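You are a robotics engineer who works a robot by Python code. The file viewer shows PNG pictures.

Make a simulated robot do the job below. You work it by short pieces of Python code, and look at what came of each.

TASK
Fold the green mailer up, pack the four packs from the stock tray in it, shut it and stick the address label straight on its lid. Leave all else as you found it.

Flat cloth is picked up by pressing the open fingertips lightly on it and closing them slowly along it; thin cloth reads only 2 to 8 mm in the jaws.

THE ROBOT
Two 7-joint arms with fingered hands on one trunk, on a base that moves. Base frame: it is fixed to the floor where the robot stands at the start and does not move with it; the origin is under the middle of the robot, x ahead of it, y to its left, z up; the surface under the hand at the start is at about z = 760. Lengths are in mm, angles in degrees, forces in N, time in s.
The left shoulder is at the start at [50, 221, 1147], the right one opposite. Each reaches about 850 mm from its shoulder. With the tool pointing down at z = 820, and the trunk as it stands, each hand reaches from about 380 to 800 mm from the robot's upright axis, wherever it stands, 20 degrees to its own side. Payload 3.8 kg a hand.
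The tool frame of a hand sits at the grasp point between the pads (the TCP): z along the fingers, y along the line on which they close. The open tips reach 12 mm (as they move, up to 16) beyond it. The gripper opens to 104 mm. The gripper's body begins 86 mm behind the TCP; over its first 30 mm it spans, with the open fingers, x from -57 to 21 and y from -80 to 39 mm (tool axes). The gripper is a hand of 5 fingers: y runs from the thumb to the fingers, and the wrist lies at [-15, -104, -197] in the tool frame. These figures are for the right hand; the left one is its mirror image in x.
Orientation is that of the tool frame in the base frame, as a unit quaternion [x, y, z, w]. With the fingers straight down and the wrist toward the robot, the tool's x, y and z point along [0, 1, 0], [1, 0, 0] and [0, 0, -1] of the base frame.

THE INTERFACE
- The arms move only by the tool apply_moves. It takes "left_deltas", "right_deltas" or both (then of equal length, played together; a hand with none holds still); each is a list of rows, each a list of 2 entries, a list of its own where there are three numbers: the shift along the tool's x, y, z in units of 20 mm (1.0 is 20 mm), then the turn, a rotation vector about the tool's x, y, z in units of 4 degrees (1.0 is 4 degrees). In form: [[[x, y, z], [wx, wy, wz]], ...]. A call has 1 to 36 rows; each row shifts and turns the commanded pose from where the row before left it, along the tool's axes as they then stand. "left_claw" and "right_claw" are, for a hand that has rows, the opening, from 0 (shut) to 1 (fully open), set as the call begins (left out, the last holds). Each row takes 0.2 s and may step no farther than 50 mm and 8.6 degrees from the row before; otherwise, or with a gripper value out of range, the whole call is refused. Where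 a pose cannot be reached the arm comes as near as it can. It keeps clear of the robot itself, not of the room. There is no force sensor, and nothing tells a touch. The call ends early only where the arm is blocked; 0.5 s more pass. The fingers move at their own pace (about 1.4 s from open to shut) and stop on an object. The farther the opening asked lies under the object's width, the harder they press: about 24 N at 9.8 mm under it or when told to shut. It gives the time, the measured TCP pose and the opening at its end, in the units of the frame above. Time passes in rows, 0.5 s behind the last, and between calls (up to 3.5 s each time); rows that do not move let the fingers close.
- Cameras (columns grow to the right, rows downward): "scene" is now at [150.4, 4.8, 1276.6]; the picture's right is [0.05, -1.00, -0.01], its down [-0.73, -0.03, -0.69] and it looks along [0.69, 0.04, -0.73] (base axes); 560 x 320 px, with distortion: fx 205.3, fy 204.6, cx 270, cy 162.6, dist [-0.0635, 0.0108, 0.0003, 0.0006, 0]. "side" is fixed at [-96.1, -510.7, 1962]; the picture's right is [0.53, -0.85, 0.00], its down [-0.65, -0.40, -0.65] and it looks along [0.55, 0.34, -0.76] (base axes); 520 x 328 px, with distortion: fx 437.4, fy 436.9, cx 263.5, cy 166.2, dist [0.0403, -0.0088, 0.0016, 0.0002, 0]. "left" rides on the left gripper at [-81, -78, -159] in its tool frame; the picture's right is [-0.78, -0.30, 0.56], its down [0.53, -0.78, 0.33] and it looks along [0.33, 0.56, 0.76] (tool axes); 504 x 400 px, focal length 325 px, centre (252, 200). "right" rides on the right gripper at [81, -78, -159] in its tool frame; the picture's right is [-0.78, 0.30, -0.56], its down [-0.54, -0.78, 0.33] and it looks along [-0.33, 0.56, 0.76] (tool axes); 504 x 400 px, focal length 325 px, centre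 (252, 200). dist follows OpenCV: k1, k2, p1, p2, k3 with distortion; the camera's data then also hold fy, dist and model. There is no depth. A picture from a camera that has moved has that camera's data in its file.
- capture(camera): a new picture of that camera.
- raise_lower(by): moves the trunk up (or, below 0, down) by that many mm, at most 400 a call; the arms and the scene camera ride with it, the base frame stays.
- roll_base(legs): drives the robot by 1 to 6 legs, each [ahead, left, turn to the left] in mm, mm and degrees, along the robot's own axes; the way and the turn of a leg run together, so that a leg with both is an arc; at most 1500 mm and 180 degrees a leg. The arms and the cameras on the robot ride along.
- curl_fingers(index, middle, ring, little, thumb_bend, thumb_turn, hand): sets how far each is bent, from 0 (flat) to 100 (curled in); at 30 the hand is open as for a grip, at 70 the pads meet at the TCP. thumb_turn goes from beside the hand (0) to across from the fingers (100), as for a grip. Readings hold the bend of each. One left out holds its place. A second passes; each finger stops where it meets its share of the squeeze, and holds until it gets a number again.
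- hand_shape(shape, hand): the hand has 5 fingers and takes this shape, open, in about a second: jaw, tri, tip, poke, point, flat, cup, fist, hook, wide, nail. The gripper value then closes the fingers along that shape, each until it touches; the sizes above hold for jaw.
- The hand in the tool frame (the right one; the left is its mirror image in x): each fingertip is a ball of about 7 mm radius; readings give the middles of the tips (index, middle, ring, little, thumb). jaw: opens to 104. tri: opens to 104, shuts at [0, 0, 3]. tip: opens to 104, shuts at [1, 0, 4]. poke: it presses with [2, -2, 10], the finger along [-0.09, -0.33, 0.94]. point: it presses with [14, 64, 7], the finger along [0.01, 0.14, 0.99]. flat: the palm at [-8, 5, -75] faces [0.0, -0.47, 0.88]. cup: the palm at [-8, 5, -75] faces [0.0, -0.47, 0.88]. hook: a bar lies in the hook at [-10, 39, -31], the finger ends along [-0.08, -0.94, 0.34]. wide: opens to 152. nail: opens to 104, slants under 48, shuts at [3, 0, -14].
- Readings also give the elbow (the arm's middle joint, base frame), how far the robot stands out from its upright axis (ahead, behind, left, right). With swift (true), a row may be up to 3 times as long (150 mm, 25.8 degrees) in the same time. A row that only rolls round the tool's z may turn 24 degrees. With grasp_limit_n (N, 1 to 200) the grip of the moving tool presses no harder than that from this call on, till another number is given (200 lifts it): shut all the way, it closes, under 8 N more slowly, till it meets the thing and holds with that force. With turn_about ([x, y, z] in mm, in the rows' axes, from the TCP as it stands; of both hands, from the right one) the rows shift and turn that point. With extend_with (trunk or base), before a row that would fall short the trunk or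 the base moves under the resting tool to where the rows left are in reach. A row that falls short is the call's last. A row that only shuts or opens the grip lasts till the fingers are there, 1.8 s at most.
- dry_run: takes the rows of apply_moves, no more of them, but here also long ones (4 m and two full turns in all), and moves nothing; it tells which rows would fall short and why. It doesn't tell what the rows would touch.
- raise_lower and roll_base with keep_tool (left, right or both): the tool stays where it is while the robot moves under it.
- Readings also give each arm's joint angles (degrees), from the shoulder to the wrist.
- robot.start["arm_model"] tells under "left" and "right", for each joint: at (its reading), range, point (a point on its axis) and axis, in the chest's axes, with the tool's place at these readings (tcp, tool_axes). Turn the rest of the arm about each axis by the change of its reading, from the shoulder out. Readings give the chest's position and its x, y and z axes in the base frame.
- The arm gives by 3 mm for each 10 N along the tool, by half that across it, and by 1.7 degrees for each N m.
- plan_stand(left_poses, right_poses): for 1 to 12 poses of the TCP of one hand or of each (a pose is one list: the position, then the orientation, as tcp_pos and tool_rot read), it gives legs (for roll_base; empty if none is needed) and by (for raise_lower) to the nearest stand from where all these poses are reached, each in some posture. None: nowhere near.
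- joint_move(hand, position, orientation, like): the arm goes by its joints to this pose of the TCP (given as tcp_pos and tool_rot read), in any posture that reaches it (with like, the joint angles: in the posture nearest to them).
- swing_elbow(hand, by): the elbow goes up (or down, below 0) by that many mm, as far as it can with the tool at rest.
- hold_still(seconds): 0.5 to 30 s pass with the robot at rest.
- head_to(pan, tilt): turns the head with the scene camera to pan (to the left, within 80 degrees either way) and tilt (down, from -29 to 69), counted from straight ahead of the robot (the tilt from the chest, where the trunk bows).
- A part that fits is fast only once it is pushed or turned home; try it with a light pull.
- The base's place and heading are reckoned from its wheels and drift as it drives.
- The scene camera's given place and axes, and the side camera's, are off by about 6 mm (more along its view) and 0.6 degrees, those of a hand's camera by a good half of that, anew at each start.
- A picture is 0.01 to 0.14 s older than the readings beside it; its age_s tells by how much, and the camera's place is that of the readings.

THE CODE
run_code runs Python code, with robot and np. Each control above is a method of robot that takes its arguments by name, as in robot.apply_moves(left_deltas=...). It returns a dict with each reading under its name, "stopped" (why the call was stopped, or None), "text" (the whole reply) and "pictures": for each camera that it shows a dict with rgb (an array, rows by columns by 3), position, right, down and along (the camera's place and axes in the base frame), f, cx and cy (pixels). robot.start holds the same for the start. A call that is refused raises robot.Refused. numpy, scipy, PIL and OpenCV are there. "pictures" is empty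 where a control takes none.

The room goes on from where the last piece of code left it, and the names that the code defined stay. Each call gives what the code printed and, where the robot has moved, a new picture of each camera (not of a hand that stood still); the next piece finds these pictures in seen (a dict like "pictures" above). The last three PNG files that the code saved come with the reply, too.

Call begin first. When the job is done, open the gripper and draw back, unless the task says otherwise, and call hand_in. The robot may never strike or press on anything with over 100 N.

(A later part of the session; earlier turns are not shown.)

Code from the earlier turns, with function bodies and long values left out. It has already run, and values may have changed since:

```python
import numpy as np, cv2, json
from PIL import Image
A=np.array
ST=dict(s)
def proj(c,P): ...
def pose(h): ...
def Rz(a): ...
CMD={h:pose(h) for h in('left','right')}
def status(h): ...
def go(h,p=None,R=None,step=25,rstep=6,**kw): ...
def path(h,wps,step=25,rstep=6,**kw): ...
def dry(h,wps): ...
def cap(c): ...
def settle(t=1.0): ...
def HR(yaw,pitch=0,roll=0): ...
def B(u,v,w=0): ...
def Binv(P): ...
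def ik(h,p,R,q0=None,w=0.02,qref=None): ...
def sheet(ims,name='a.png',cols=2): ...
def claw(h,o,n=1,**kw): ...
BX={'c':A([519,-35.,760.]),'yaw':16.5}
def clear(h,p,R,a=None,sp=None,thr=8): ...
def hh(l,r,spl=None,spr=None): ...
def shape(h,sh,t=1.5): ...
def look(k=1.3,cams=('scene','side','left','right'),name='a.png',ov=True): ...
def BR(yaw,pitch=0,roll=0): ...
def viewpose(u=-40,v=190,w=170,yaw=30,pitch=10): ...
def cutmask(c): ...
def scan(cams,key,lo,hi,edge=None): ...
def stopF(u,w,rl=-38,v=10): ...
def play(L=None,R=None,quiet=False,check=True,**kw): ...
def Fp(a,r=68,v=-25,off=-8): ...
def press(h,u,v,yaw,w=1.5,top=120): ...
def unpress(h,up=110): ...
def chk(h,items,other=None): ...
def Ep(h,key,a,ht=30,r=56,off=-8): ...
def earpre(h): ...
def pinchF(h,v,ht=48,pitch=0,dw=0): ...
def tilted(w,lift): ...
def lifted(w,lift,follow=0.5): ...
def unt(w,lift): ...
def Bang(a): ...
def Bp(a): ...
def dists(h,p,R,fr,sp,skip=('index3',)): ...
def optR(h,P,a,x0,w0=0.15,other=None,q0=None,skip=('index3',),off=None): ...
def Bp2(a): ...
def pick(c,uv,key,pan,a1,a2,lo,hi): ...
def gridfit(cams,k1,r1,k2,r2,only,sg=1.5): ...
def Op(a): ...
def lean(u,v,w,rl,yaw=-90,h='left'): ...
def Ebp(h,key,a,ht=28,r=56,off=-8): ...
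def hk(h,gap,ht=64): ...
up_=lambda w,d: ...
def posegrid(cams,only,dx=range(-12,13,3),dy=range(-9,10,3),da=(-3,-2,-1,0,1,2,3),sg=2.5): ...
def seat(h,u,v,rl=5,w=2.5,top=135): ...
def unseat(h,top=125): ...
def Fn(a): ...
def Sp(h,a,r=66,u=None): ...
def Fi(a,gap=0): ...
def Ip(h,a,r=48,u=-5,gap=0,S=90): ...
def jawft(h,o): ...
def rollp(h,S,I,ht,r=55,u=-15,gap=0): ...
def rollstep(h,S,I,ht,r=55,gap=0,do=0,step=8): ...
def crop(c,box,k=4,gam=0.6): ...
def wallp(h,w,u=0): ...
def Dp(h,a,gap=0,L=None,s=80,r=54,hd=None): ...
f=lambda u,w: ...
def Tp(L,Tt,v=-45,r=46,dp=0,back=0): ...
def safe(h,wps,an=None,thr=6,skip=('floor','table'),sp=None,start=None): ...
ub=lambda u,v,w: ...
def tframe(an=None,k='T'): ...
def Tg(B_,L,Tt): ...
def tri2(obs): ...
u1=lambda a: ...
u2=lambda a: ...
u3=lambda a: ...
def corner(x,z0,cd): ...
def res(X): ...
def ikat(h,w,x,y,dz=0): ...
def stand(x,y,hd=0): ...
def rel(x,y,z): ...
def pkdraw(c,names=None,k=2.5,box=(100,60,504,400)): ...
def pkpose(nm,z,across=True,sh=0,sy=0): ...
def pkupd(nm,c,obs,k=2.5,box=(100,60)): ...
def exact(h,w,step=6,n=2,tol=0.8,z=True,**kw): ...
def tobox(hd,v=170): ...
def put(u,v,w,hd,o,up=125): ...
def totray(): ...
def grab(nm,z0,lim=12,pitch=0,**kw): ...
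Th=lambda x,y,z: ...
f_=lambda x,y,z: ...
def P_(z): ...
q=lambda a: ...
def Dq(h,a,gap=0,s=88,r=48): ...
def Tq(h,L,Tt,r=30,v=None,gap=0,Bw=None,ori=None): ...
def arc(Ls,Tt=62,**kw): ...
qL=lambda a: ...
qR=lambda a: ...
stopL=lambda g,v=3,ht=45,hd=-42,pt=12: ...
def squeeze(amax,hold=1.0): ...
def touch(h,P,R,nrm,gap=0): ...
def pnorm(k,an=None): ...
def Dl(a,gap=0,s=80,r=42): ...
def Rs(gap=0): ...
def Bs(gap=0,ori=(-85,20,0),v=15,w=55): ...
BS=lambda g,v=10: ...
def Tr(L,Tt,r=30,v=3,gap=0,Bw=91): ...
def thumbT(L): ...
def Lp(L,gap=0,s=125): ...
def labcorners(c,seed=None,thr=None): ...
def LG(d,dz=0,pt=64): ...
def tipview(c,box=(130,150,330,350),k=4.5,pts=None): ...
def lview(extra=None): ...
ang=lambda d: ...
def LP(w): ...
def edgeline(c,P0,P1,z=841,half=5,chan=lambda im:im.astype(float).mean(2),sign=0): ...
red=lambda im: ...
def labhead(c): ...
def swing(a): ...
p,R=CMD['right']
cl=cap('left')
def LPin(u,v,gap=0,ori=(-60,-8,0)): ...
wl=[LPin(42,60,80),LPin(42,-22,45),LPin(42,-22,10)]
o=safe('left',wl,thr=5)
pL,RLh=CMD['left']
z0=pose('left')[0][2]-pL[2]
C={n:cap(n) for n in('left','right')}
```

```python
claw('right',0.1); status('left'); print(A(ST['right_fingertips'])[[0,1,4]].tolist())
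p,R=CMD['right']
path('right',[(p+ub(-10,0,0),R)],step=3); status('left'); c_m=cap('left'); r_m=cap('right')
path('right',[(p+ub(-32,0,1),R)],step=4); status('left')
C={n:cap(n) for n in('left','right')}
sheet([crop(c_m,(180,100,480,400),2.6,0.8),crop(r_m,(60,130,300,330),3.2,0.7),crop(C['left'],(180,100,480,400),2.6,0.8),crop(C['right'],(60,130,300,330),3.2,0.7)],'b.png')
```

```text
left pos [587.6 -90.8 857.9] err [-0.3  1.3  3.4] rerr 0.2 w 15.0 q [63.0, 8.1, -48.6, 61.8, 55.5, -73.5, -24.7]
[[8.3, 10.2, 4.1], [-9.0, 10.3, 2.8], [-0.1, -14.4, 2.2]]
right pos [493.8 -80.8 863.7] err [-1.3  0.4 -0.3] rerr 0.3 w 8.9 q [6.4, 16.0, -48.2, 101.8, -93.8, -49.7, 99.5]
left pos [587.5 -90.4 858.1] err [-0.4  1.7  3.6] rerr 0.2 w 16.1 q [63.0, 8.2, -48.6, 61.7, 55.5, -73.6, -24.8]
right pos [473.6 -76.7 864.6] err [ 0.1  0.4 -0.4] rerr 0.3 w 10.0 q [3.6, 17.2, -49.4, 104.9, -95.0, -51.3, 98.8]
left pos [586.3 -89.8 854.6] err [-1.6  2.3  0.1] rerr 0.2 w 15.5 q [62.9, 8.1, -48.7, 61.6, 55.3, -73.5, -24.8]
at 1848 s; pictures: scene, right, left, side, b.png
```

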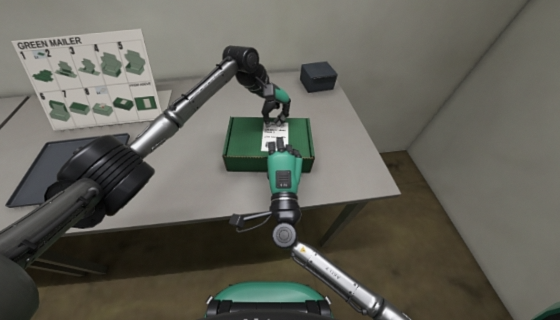

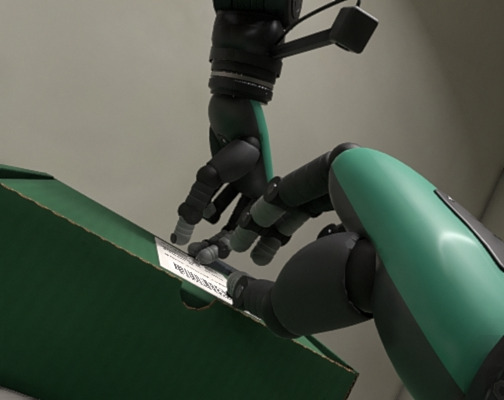

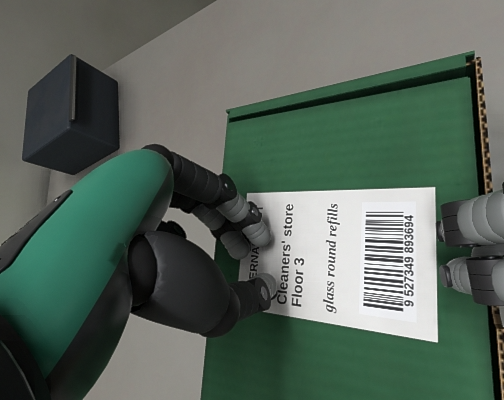

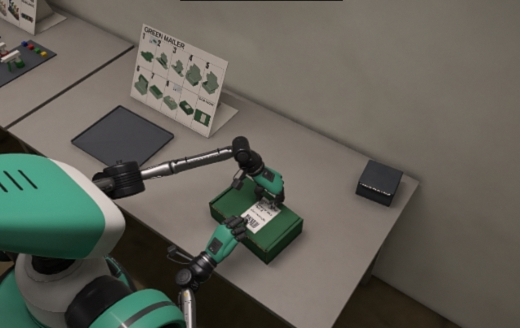

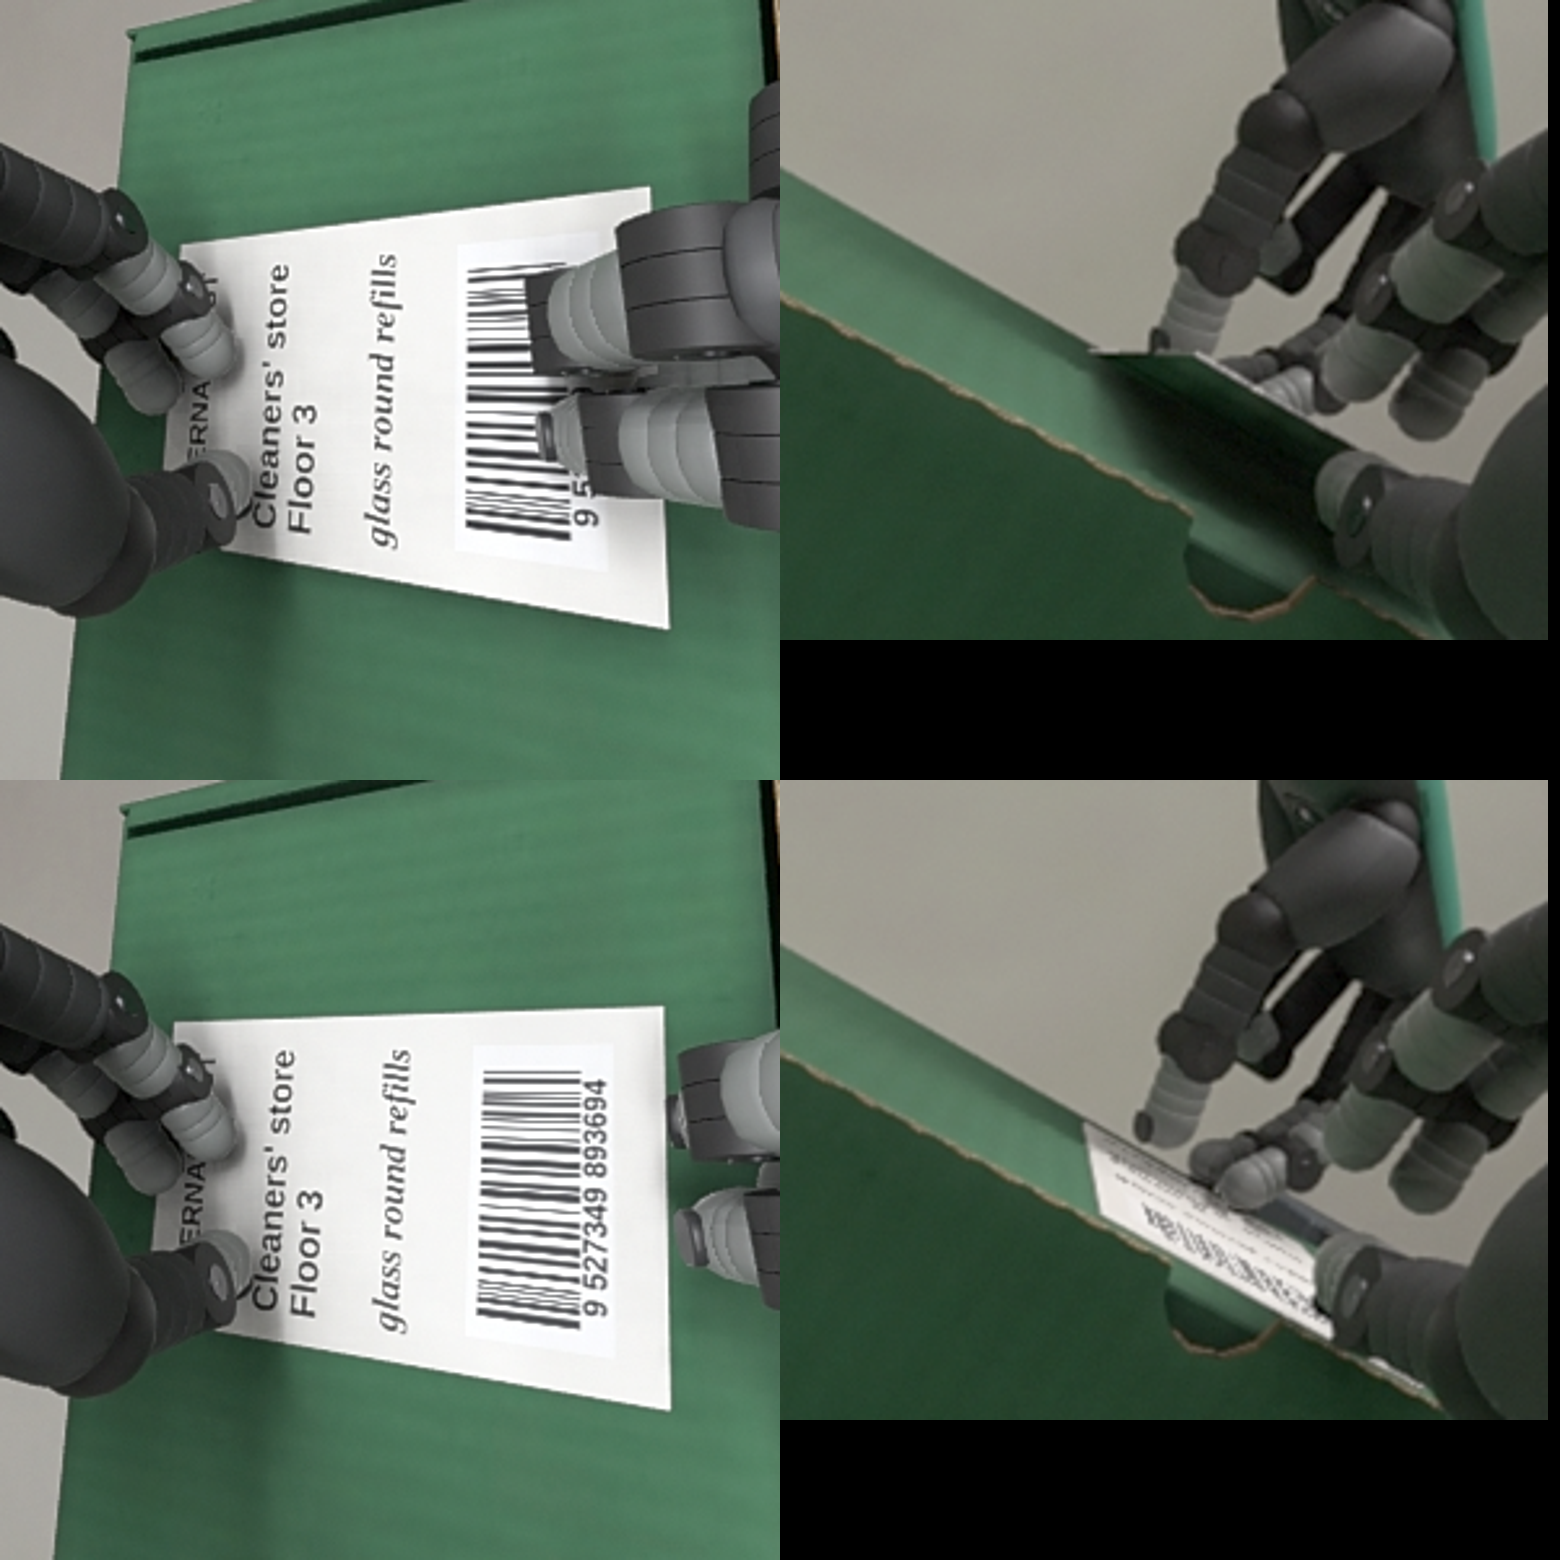

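```python
cl=C['left']
def labmeas(c,z=840.5):
    for nm,a,b,hf in[('label near',(-57,-50),(-57,10),6),('label right',(-50,-58.5),(30,-58.5),6),('label left',(-50,18.5),(10,18.5),6),('lid right',(-60,-115),(70,-115),4),('lid back',(80,-110),(80,-75),5),('front wall',(-82,-115),(-82,-70),5)]:
        print(nm,edgeline(c,B(*a),B(*b),z=z,chan=red,half=hf))
labmeas(cl)
def bortho(c,z=80.5,k=3.5,ur=(-100,100),vr=(-145,145)):
    V_,U_=np.meshgrid(np.arange(vr[1],vr[0],-1/k),np.arange(ur[1],ur[0],-1/k)); P=BX['c']+Rz(BX['yaw']).apply(np.stack([U_,V_,np.full_like(U_,z)],-1).reshape(-1,3)).reshape(U_.shape+(3,))
    uv=proj(c,P).astype(np.float32); return cv2.remap(c['rgb'],uv[...,0],uv[...,1],cv2.INTER_CUBIC)
Image.fromarray(bortho(cl,k=4)).save('b.png')
```

```text
label near (77.33, array([-56.7, -20. ,  80.5]), 0.04)
label right (-11.8, array([ -6. , -53.9,  80.5]), 1.62)
label left (-12.54, array([-20. ,  21.7,  80.5]), 0.03)
lid right (-10.97, array([  -8.3, -115.7,   80.5]), 0.83)
lid back (79.1, array([ 78.1, -92.5,  80.5]), 0.1)
front wall (78.49, array([-78.2, -88.9,  80.5]), 0.34)
at 1848 s; pictures: b.png
```

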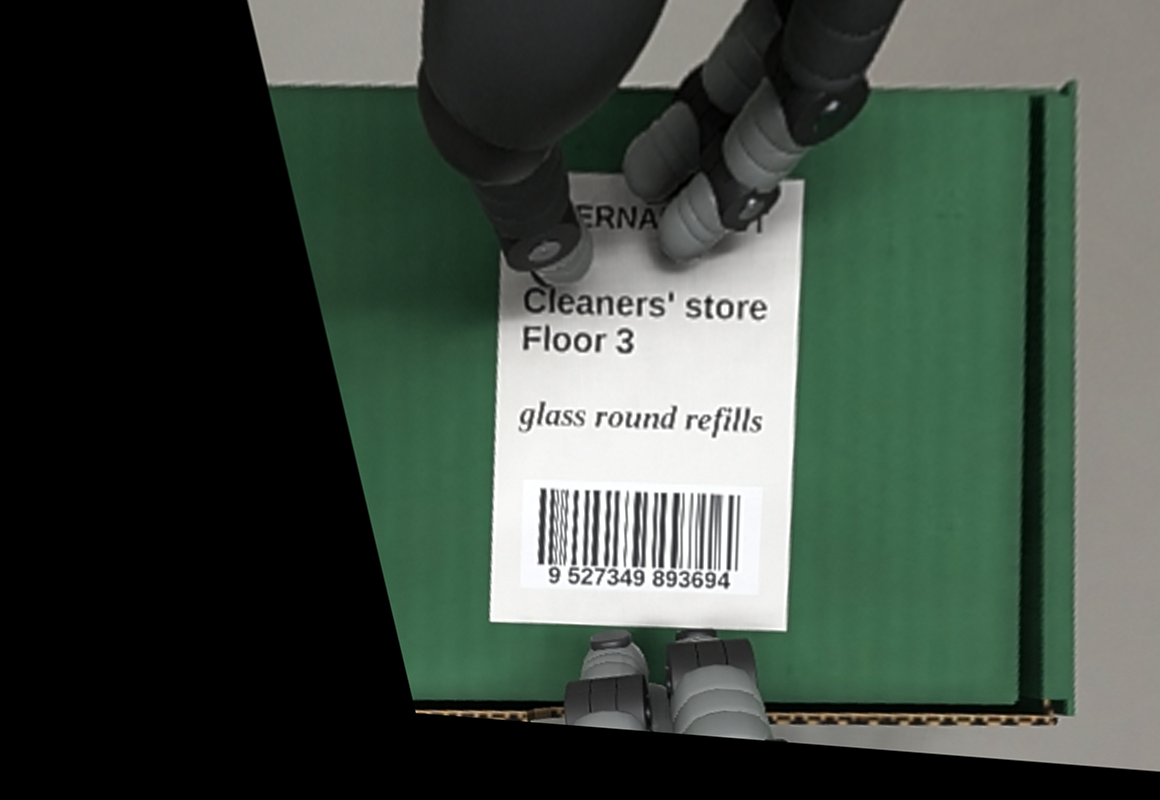

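```python
p,R=CMD['right']; path('right',[(p+ub(-12,0,25),R),(B(-90,-150,170),BR(15,45))],step=15)
def pressdown(maxd=9,start=2,lim=3.0,hold=0.8):
    p,R=CMD['left']; z0=pose('left')[0][2]-p[2]
    for dz in np.arange(start,maxd+0.1,2):
        go('left',p-A([0,0,dz]),R,step=3,quiet=True); e=(pose('left')[0]-CMD['left'][0])[2]-z0
        if e>lim: break
    settle(hold); print('pressed at',Binv(pose('left')[0]+pose('left')[1].apply(A(ST['left_fingertips'])[:2].mean(0))).round(1),'give',round(e,1))
    go('left',p+A([0,0,8]),R,step=6,quiet=True)
pressdown(8,2)
exact('left',LPin(3,-20,12),step=12,n=1); exact('left',LPin(3,-20,2),step=5,n=1); pressdown(12,4)
C={n:cap(n) for n in('left',)}; Image.fromarray(bortho(C['left'],k=3)).save('b.png')
```

```text
right pos [ 436.7 -203.5  930.2] err [-0.9  0.9  0.2] rerr 0.3 w 10.0 q [-2.9, 56.2, -26.0, 136.9, -31.3, -38.3, 74.4]
pressed at [ 41.7 -21.2  86.9] give 4.7
left at [550.4 -79.7 866.4] off [1.8 0.3 0.6] cmd-off [ 2.1 -1.4  0.2]
left at [548.  -79.2 855.7] off [-0.4  1.5 -0.3] cmd-off [-0.5 -1.2 -0.3]
pressed at [  1.7 -21.2  86.6] give 4.5
at 1861 s; pictures: scene, right, left, side, b.png
```

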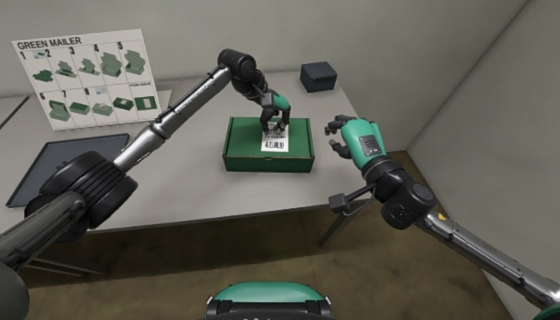

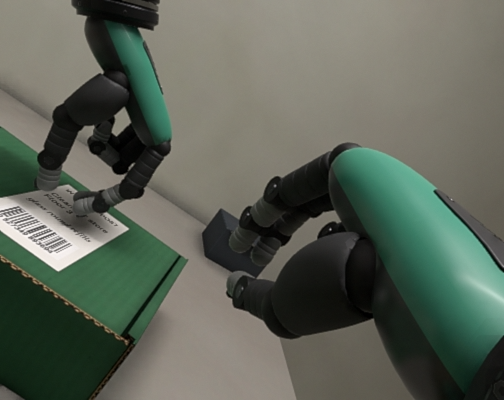

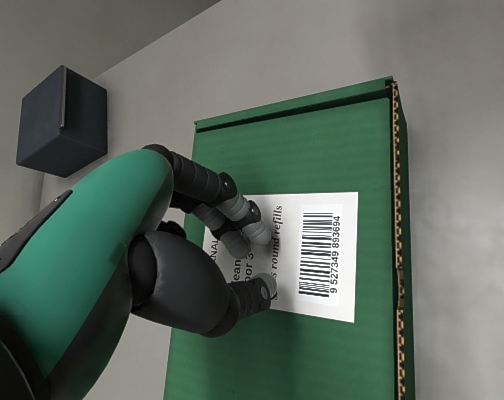

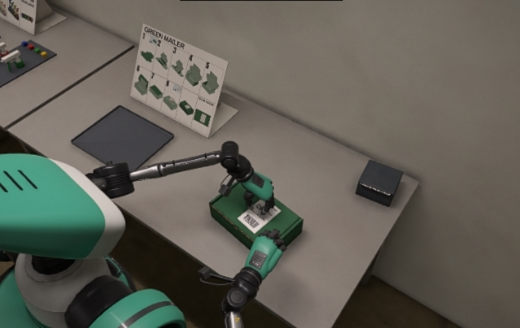

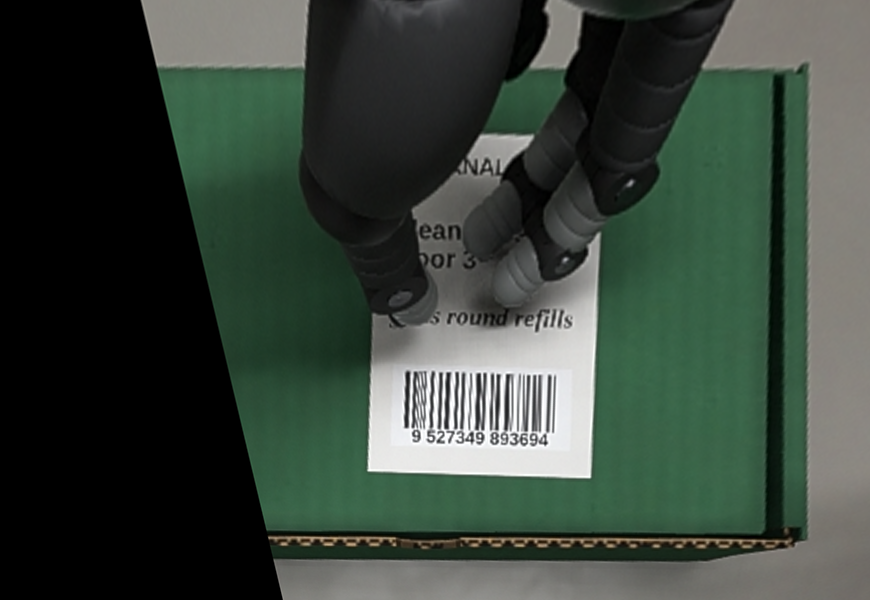

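```python
for u,v in[(-40,-16),(-42,-40),(-42,9),(0,9),(42,6),(42,-43),(0,-42)]:
    w=LPin(u,v,12); 
    if safe('left',[w],thr=3): break
    go('left',*w,step=15,quiet=True); go('left',*LPin(u,v,1),step=6,quiet=True); pressdown(9,4,lim=2.6,hold=0.6)
wv=(B(45,150,200),BR(-70,0)); path('left',[(CMD['left'][0]+A([0,0,50]),CMD['left'][1]),wv],step=20)
C=look(ov=False); Image.fromarray(bortho(C['left'],k=4)).save('b.png'); labmeas(C['left'])
```

```text
left path clearance {} hands 96
pressed at [-40.  -13.5  85.4] give 4.3
left path clearance {} hands 77
pressed at [-43.9 -39.9  85.9] give 3.0
left path clearance {} hands 77
pressed at [-42.   11.1  85.5] give 5.3
left path clearance {} hands 117
pressed at [-1.8 10.5 87.6] give 2.9
left path clearance {} hands 139
pressed at [41.7  5.8 87.1] give 4.5
left path clearance {} hands 114
pressed at [ 42.  -45.3  87.6] give 3.8
left path clearance {} hands 103
pressed at [  0.8 -42.7  87.9] give 3.8
left pos [626.8  66.1 959.1] err [ 0.3  1.1 -0.9] rerr 0.3 w 15.4 q [65.6, 26.8, -35.4, 68.3, 75.3, -86.1, -47.1]
label near (77.39, array([-58.4, -20. ,  80.5]), 0.06)
label right (-12.8, array([-10.5, -54.1,  80.5]), 0.19)
label left (-13.36, array([-20. ,  22.3,  80.5]), 0.09)
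lid right (-7.97, array([   2.5, -115.6,   80.5]), 0.98)
lid back (78.75, array([ 77.1, -92.5,  80.5]), 0.15)
front wall (78.46, array([-79.9, -92. ,  80.5]), 0.08)
at 1899 s; pictures: scene, left, side, a.png, b.png
```

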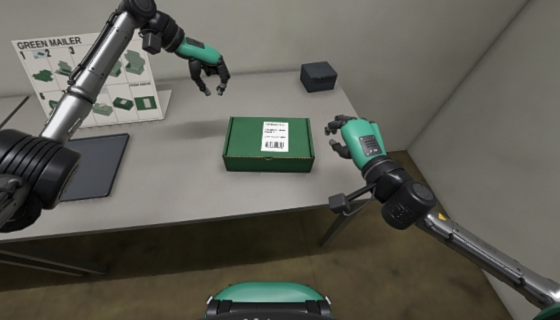

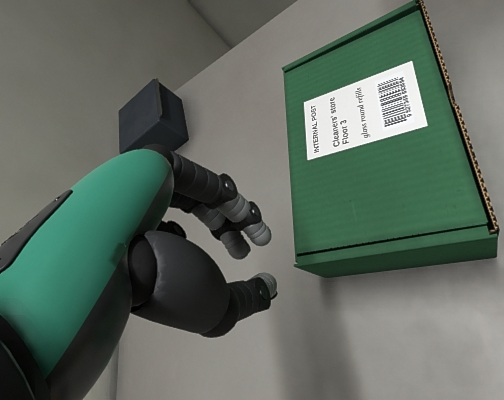

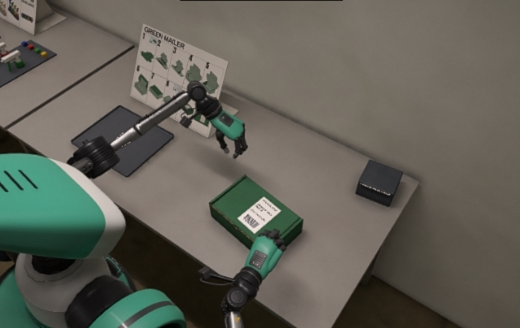

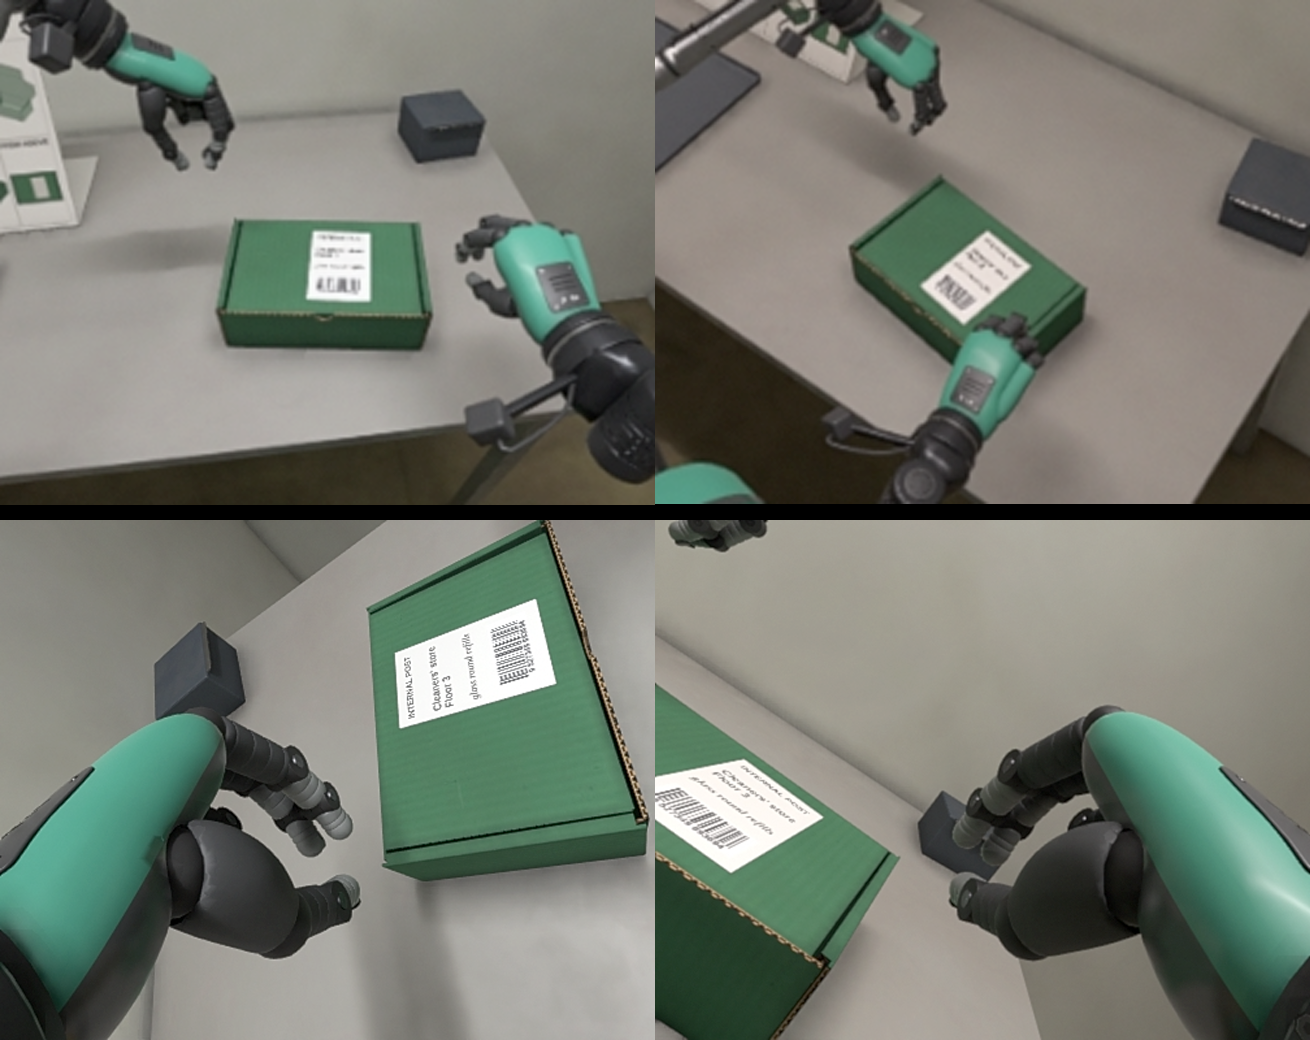

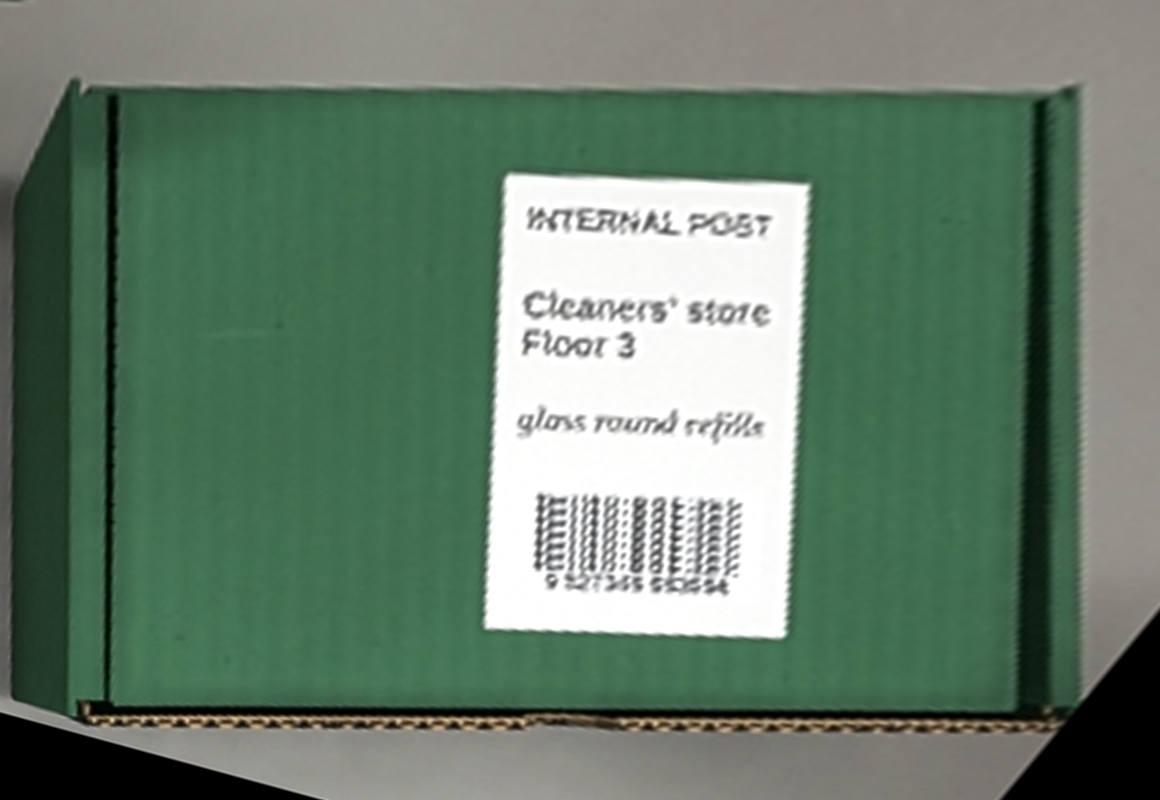

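```python
def Rs2(gap): return touch('right',B(-35,-128,50),BR(50,30),ub(0,1,0),gap)
wr=[(Rs2(25)[0]+A([0,0,70]),Rs2(25)[1]),Rs2(20),Rs2(1)]
o=safe('right',wr[:2],thr=5); print(clear('right',*wr[2],thr=10)); d=dry('right',wr)
if not o and 'every row' in d['text']:
    path('right',wr[:2],step=15); exact('right',wr[2],step=5,n=1)
    path('left',[LPin(-38,-5,60),LPin(-38,-5,8)],step=15); ca=cap('left')
    go('left',*LPin(-38,-5,1),step=4,quiet=True)
    p,R=CMD['left']; z0=pose('left')[0][2]-p[2]
    for dz in np.arange(2,8,1.):
        go('left',p-A([0,0,dz]),R,quiet=True); e=(pose('left')[0]-CMD['left'][0])[2]-z0
        if e>1.2: break
    print('give',round(e,1),Binv(pose('left')[0]).round(1))
    go('left',CMD['left'][0]+ub(0,-9,0),R,step=2); print(Binv(pose('left')[0]).round(1),ST['left_fingertips'][:2])
    go('left',CMD['left'][0]+A([0,0,15]),R,step=5,quiet=True); path('left',[(CMD['left'][0]+A([0,0,40]),R),wv],step=20)
    cb=cap('left'); labmeas(cb)
    sheet([bortho(C['left'],k=3),bortho(cb,k=3)],'b.png')
```

```text
right path clearance {} hands 280
{'FR': ('index3', 4.5), 'SR': ('index3', 1.5), 'PR': ('index2', 7.2), 'IR': ('index3', 7.5)}
every row is in reach
right fingertips at the last pose, as now bent (base frame): [[487.0, -200.0, 810.0], [498.0, -214.0, 810.0], [473.0, -255.0, 852.0], [476.0, -267.0, 857.0], [475.0, -221.0, 799.0]]
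right pos [ 479.3 -232.4  809.7] err [-0.7  1.2  2.2] rerr 0.3 w 10.0 q [69.7, 66.0, -99.6, 99.1, 22.1, 12.2, 45.1]
right at [ 483.  -214.3  807.2] off [-0.5  0.7 -0.3] cmd-off [-0.3 -0.1 -1.1]
left pos [510.7 -58.9 861.4] err [-0.3 -0.7 -0.1] rerr 0.2 w 15.4 q [53.4, 20.9, -49.9, 89.9, 54.6, -78.3, -12.6]
give 2.3 [-44.8   6.1  91.4]
left pos [509.7 -65.6 851.5] err [0.4 1.4 3. ] rerr 0.2 w 15.4 q [52.9, 19.6, -50.7, 88.4, 53.4, -76.8, -12.6]
[-45.2  -0.2  91.5] [[-8.2, 12.5, 2.9], [9.2, 14.5, 3.4]]
left pos [625.7  64.4 959.1] err [-0.8 -0.6 -0.9] rerr 0.4 w 16.3 q [65.1, 26.9, -35.2, 69.2, 75.1, -86.0, -46.6]
label near (77.4, array([-57.2, -20. ,  80.5]), 0.07)
label right (-12.74, array([ -9.8, -54. ,  80.5]), 0.2)
label left (-13.31, array([-20. ,  22.4,  80.5]), 0.11)
lid right (-8.26, array([  -0.6, -115.7,   80.5]), 0.99)
lid back (79.02, array([ 78.2, -92.5,  80.5]), 0.16)
front wall (78.5, array([-78.7, -92.5,  80.5]), 0.07)
at 1917 s; pictures: scene, right, side, b.png
```

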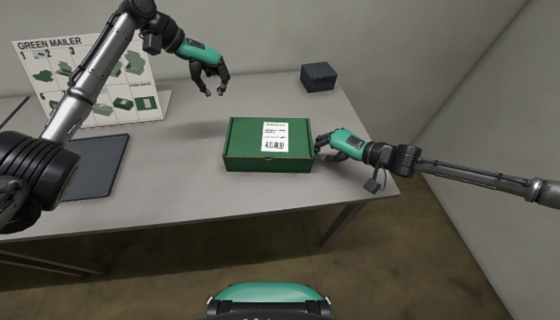

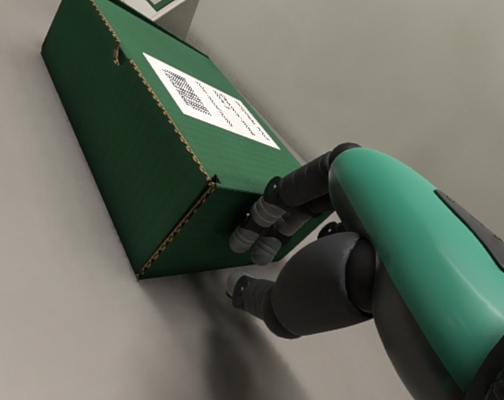

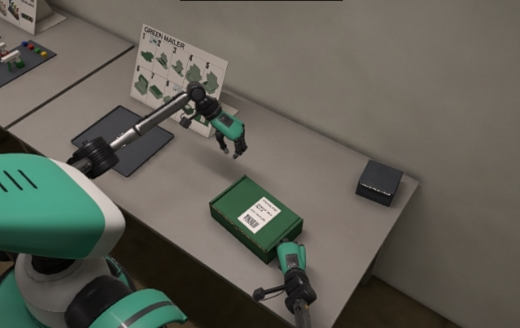

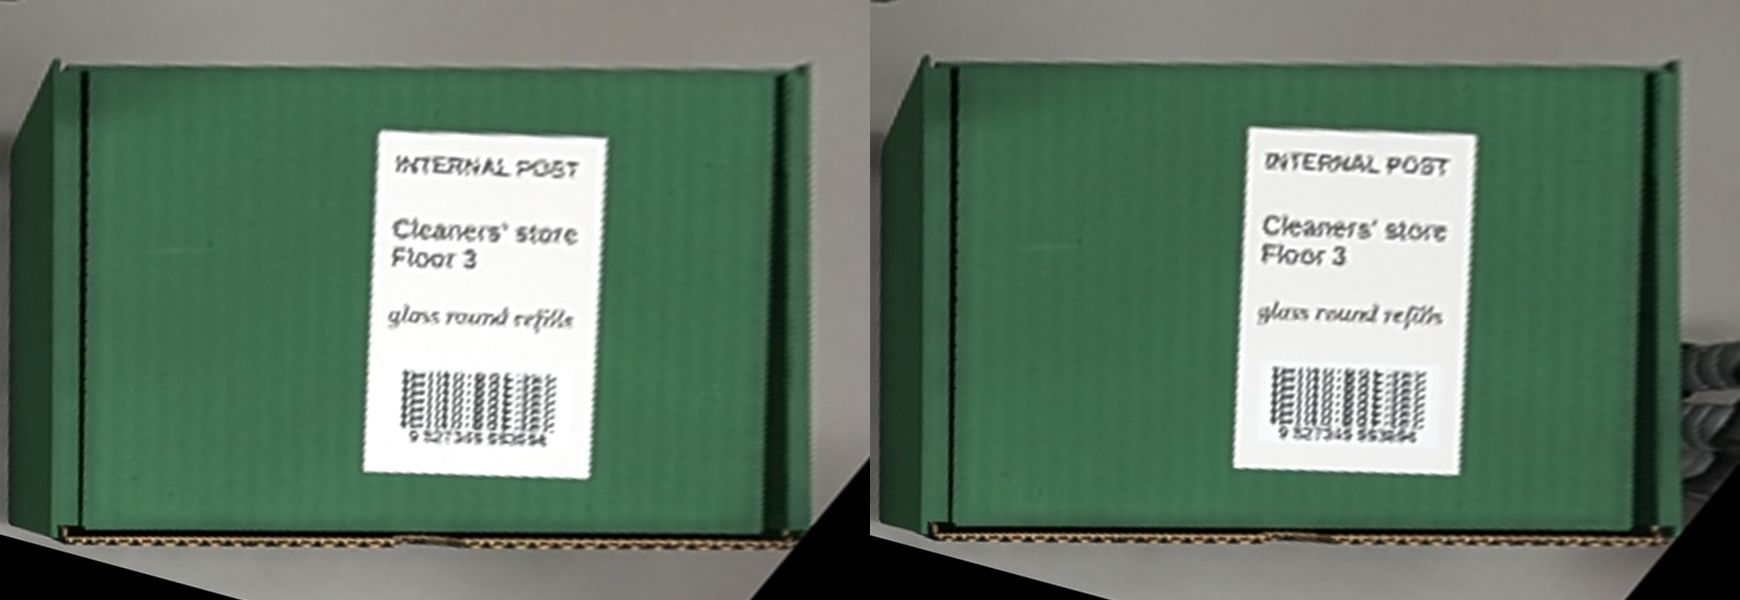

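```python
p,R=CMD['right']
path('right',[(p+ub(-8,-20,3),R),(p+ub(-20,-40,70),R),(A([430,-330,960.]),HR(20,20))],step=15)
path('left',[(A([540,200,990.]),HR(-45,5)),(A([470,270,990.]),HR(-25,10))],step=20)
for h in('left','right'):
    shape(h,'jaw',0.5); claw(h,1.0,grasp_limit_n=200)
settle(20)
sd=cap('side'); cs=cap('scene'); s0=robot.start['pictures']['side']
sheet([cv2.resize(s0['rgb'],None,fx=1.7,fy=1.7,interpolation=cv2.INTER_CUBIC),cv2.resize(sd['rgb'],None,fx=1.7,fy=1.7,interpolation=cv2.INTER_CUBIC),crop(cs,(205,100,335,190),6.5),crop(sd,(195,165,320,275),5.5)],'b.png')
```

```text
right pos [ 429.9 -331.1  962.2] err [-0.1 -1.1  2.2] rerr 0.4 w 10.0 q [-4.1, 59.6, 13.1, 124.4, -109.1, 50.6, 173.1]
left pos [470.2 269.1 989.6] err [ 0.2 -0.9 -0.4] rerr 0.4 w 16.3 q [-14.5, 54.6, 33.4, 135.8, 63.9, -71.3, 8.6]
left jaw [[-6.2, 54.3, 3.3], [10.5, 58.5, 4.5], [28.0, 59.4, 0.1], [42.9, 56.6, -19.3], [0.2, -60.6, 1.5]]
right jaw [[6.6, 58.9, 3.4], [-11.2, 59.0, 4.4], [-28.0, 60.4, 2.0], [-44.4, 56.8, -19.7], [-0.3, -58.8, 2.2]]
at 1949 s; pictures: scene, right, left, side, b.png
```

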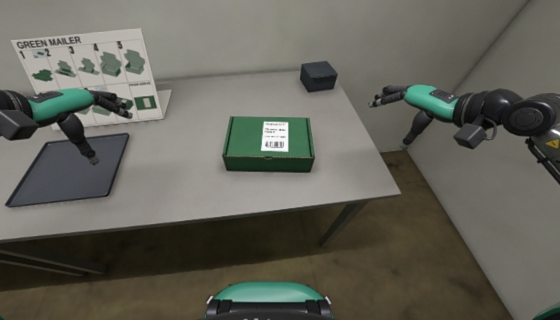

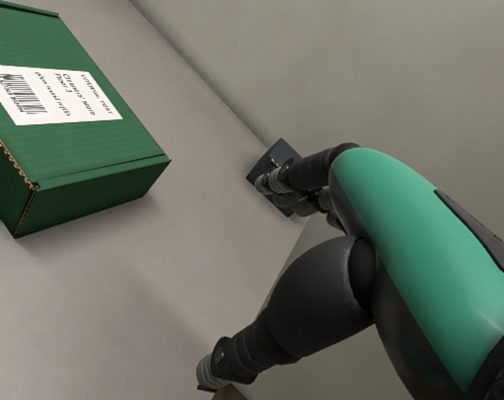

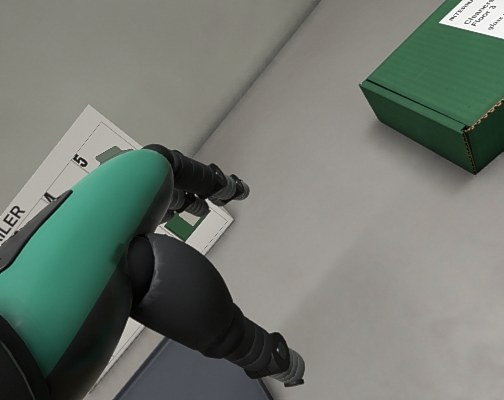

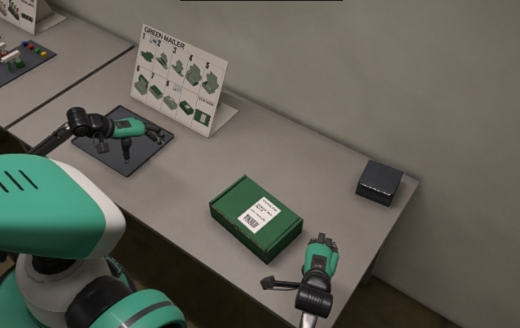

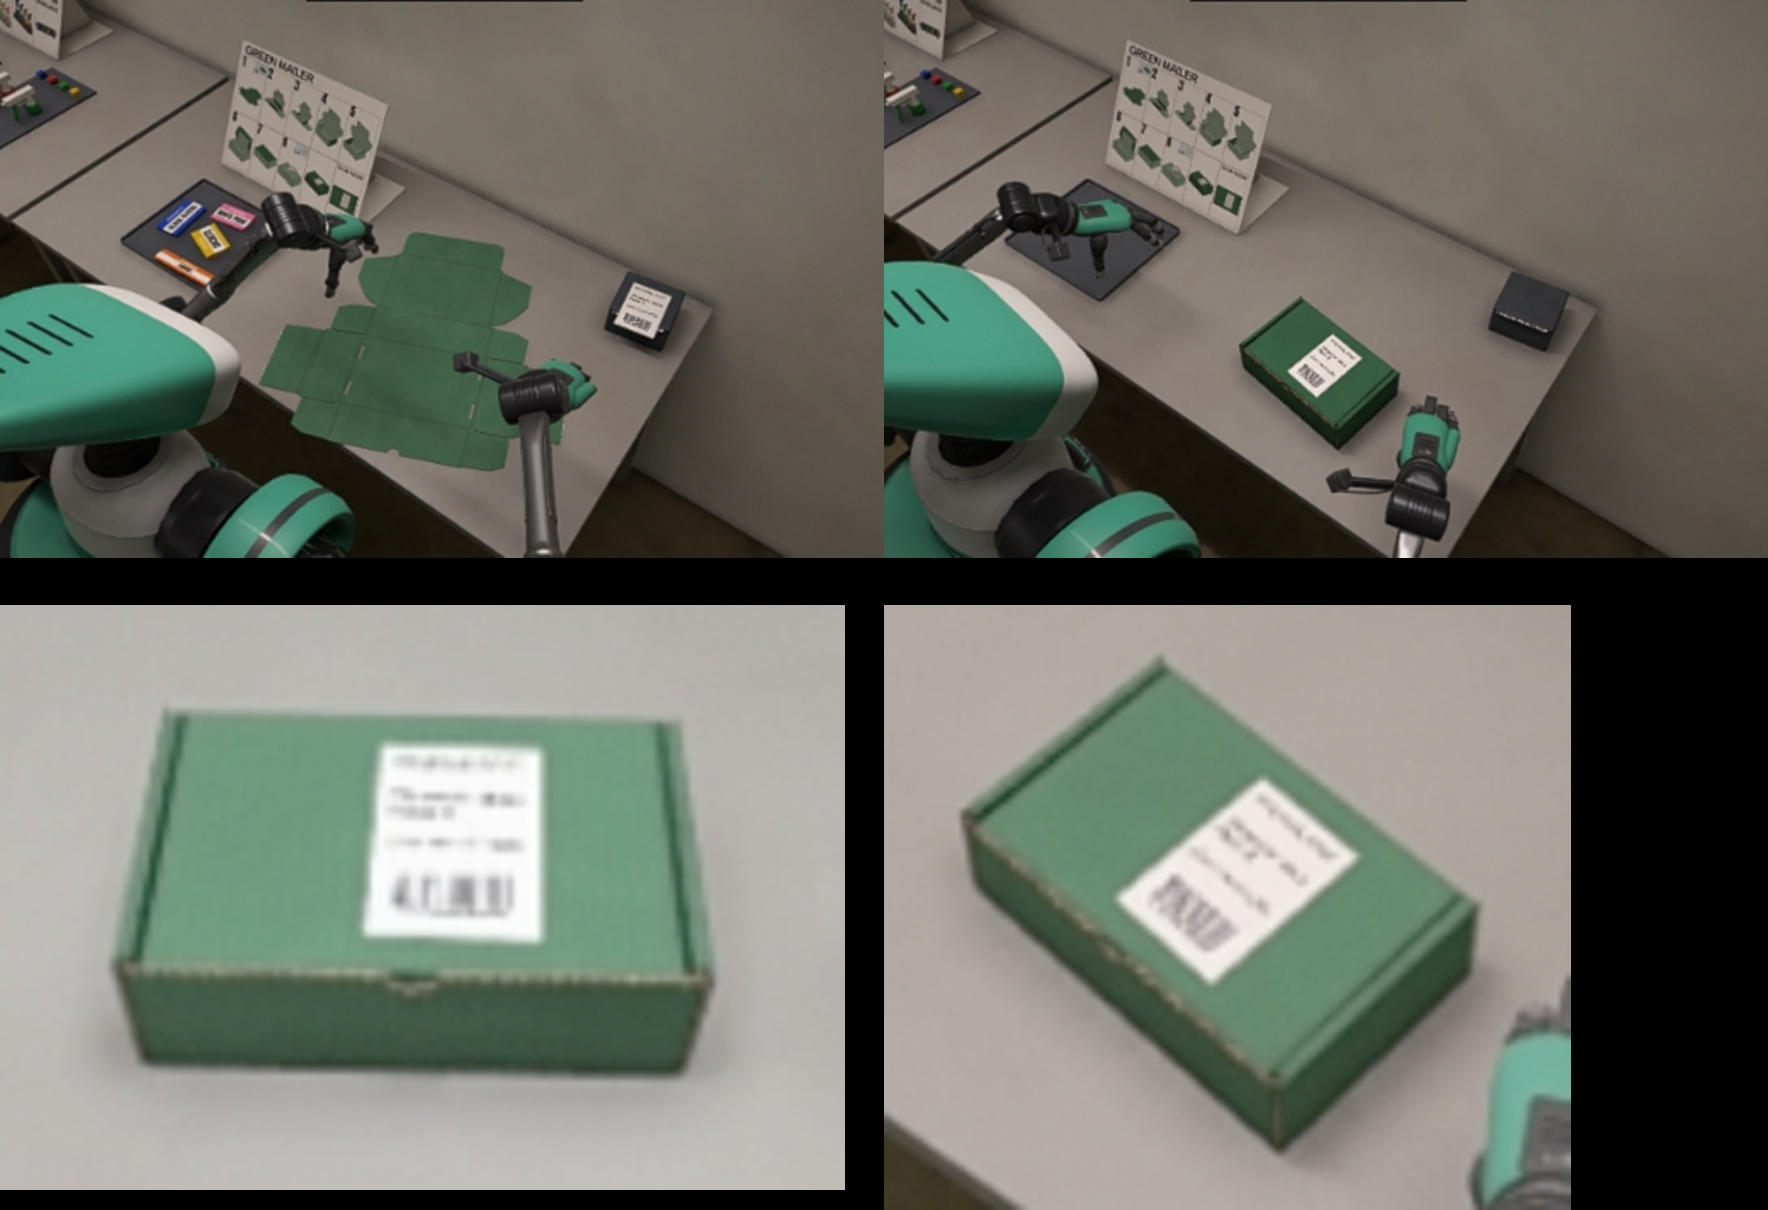

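Request:
hand_in()

```text
Handed in.
```

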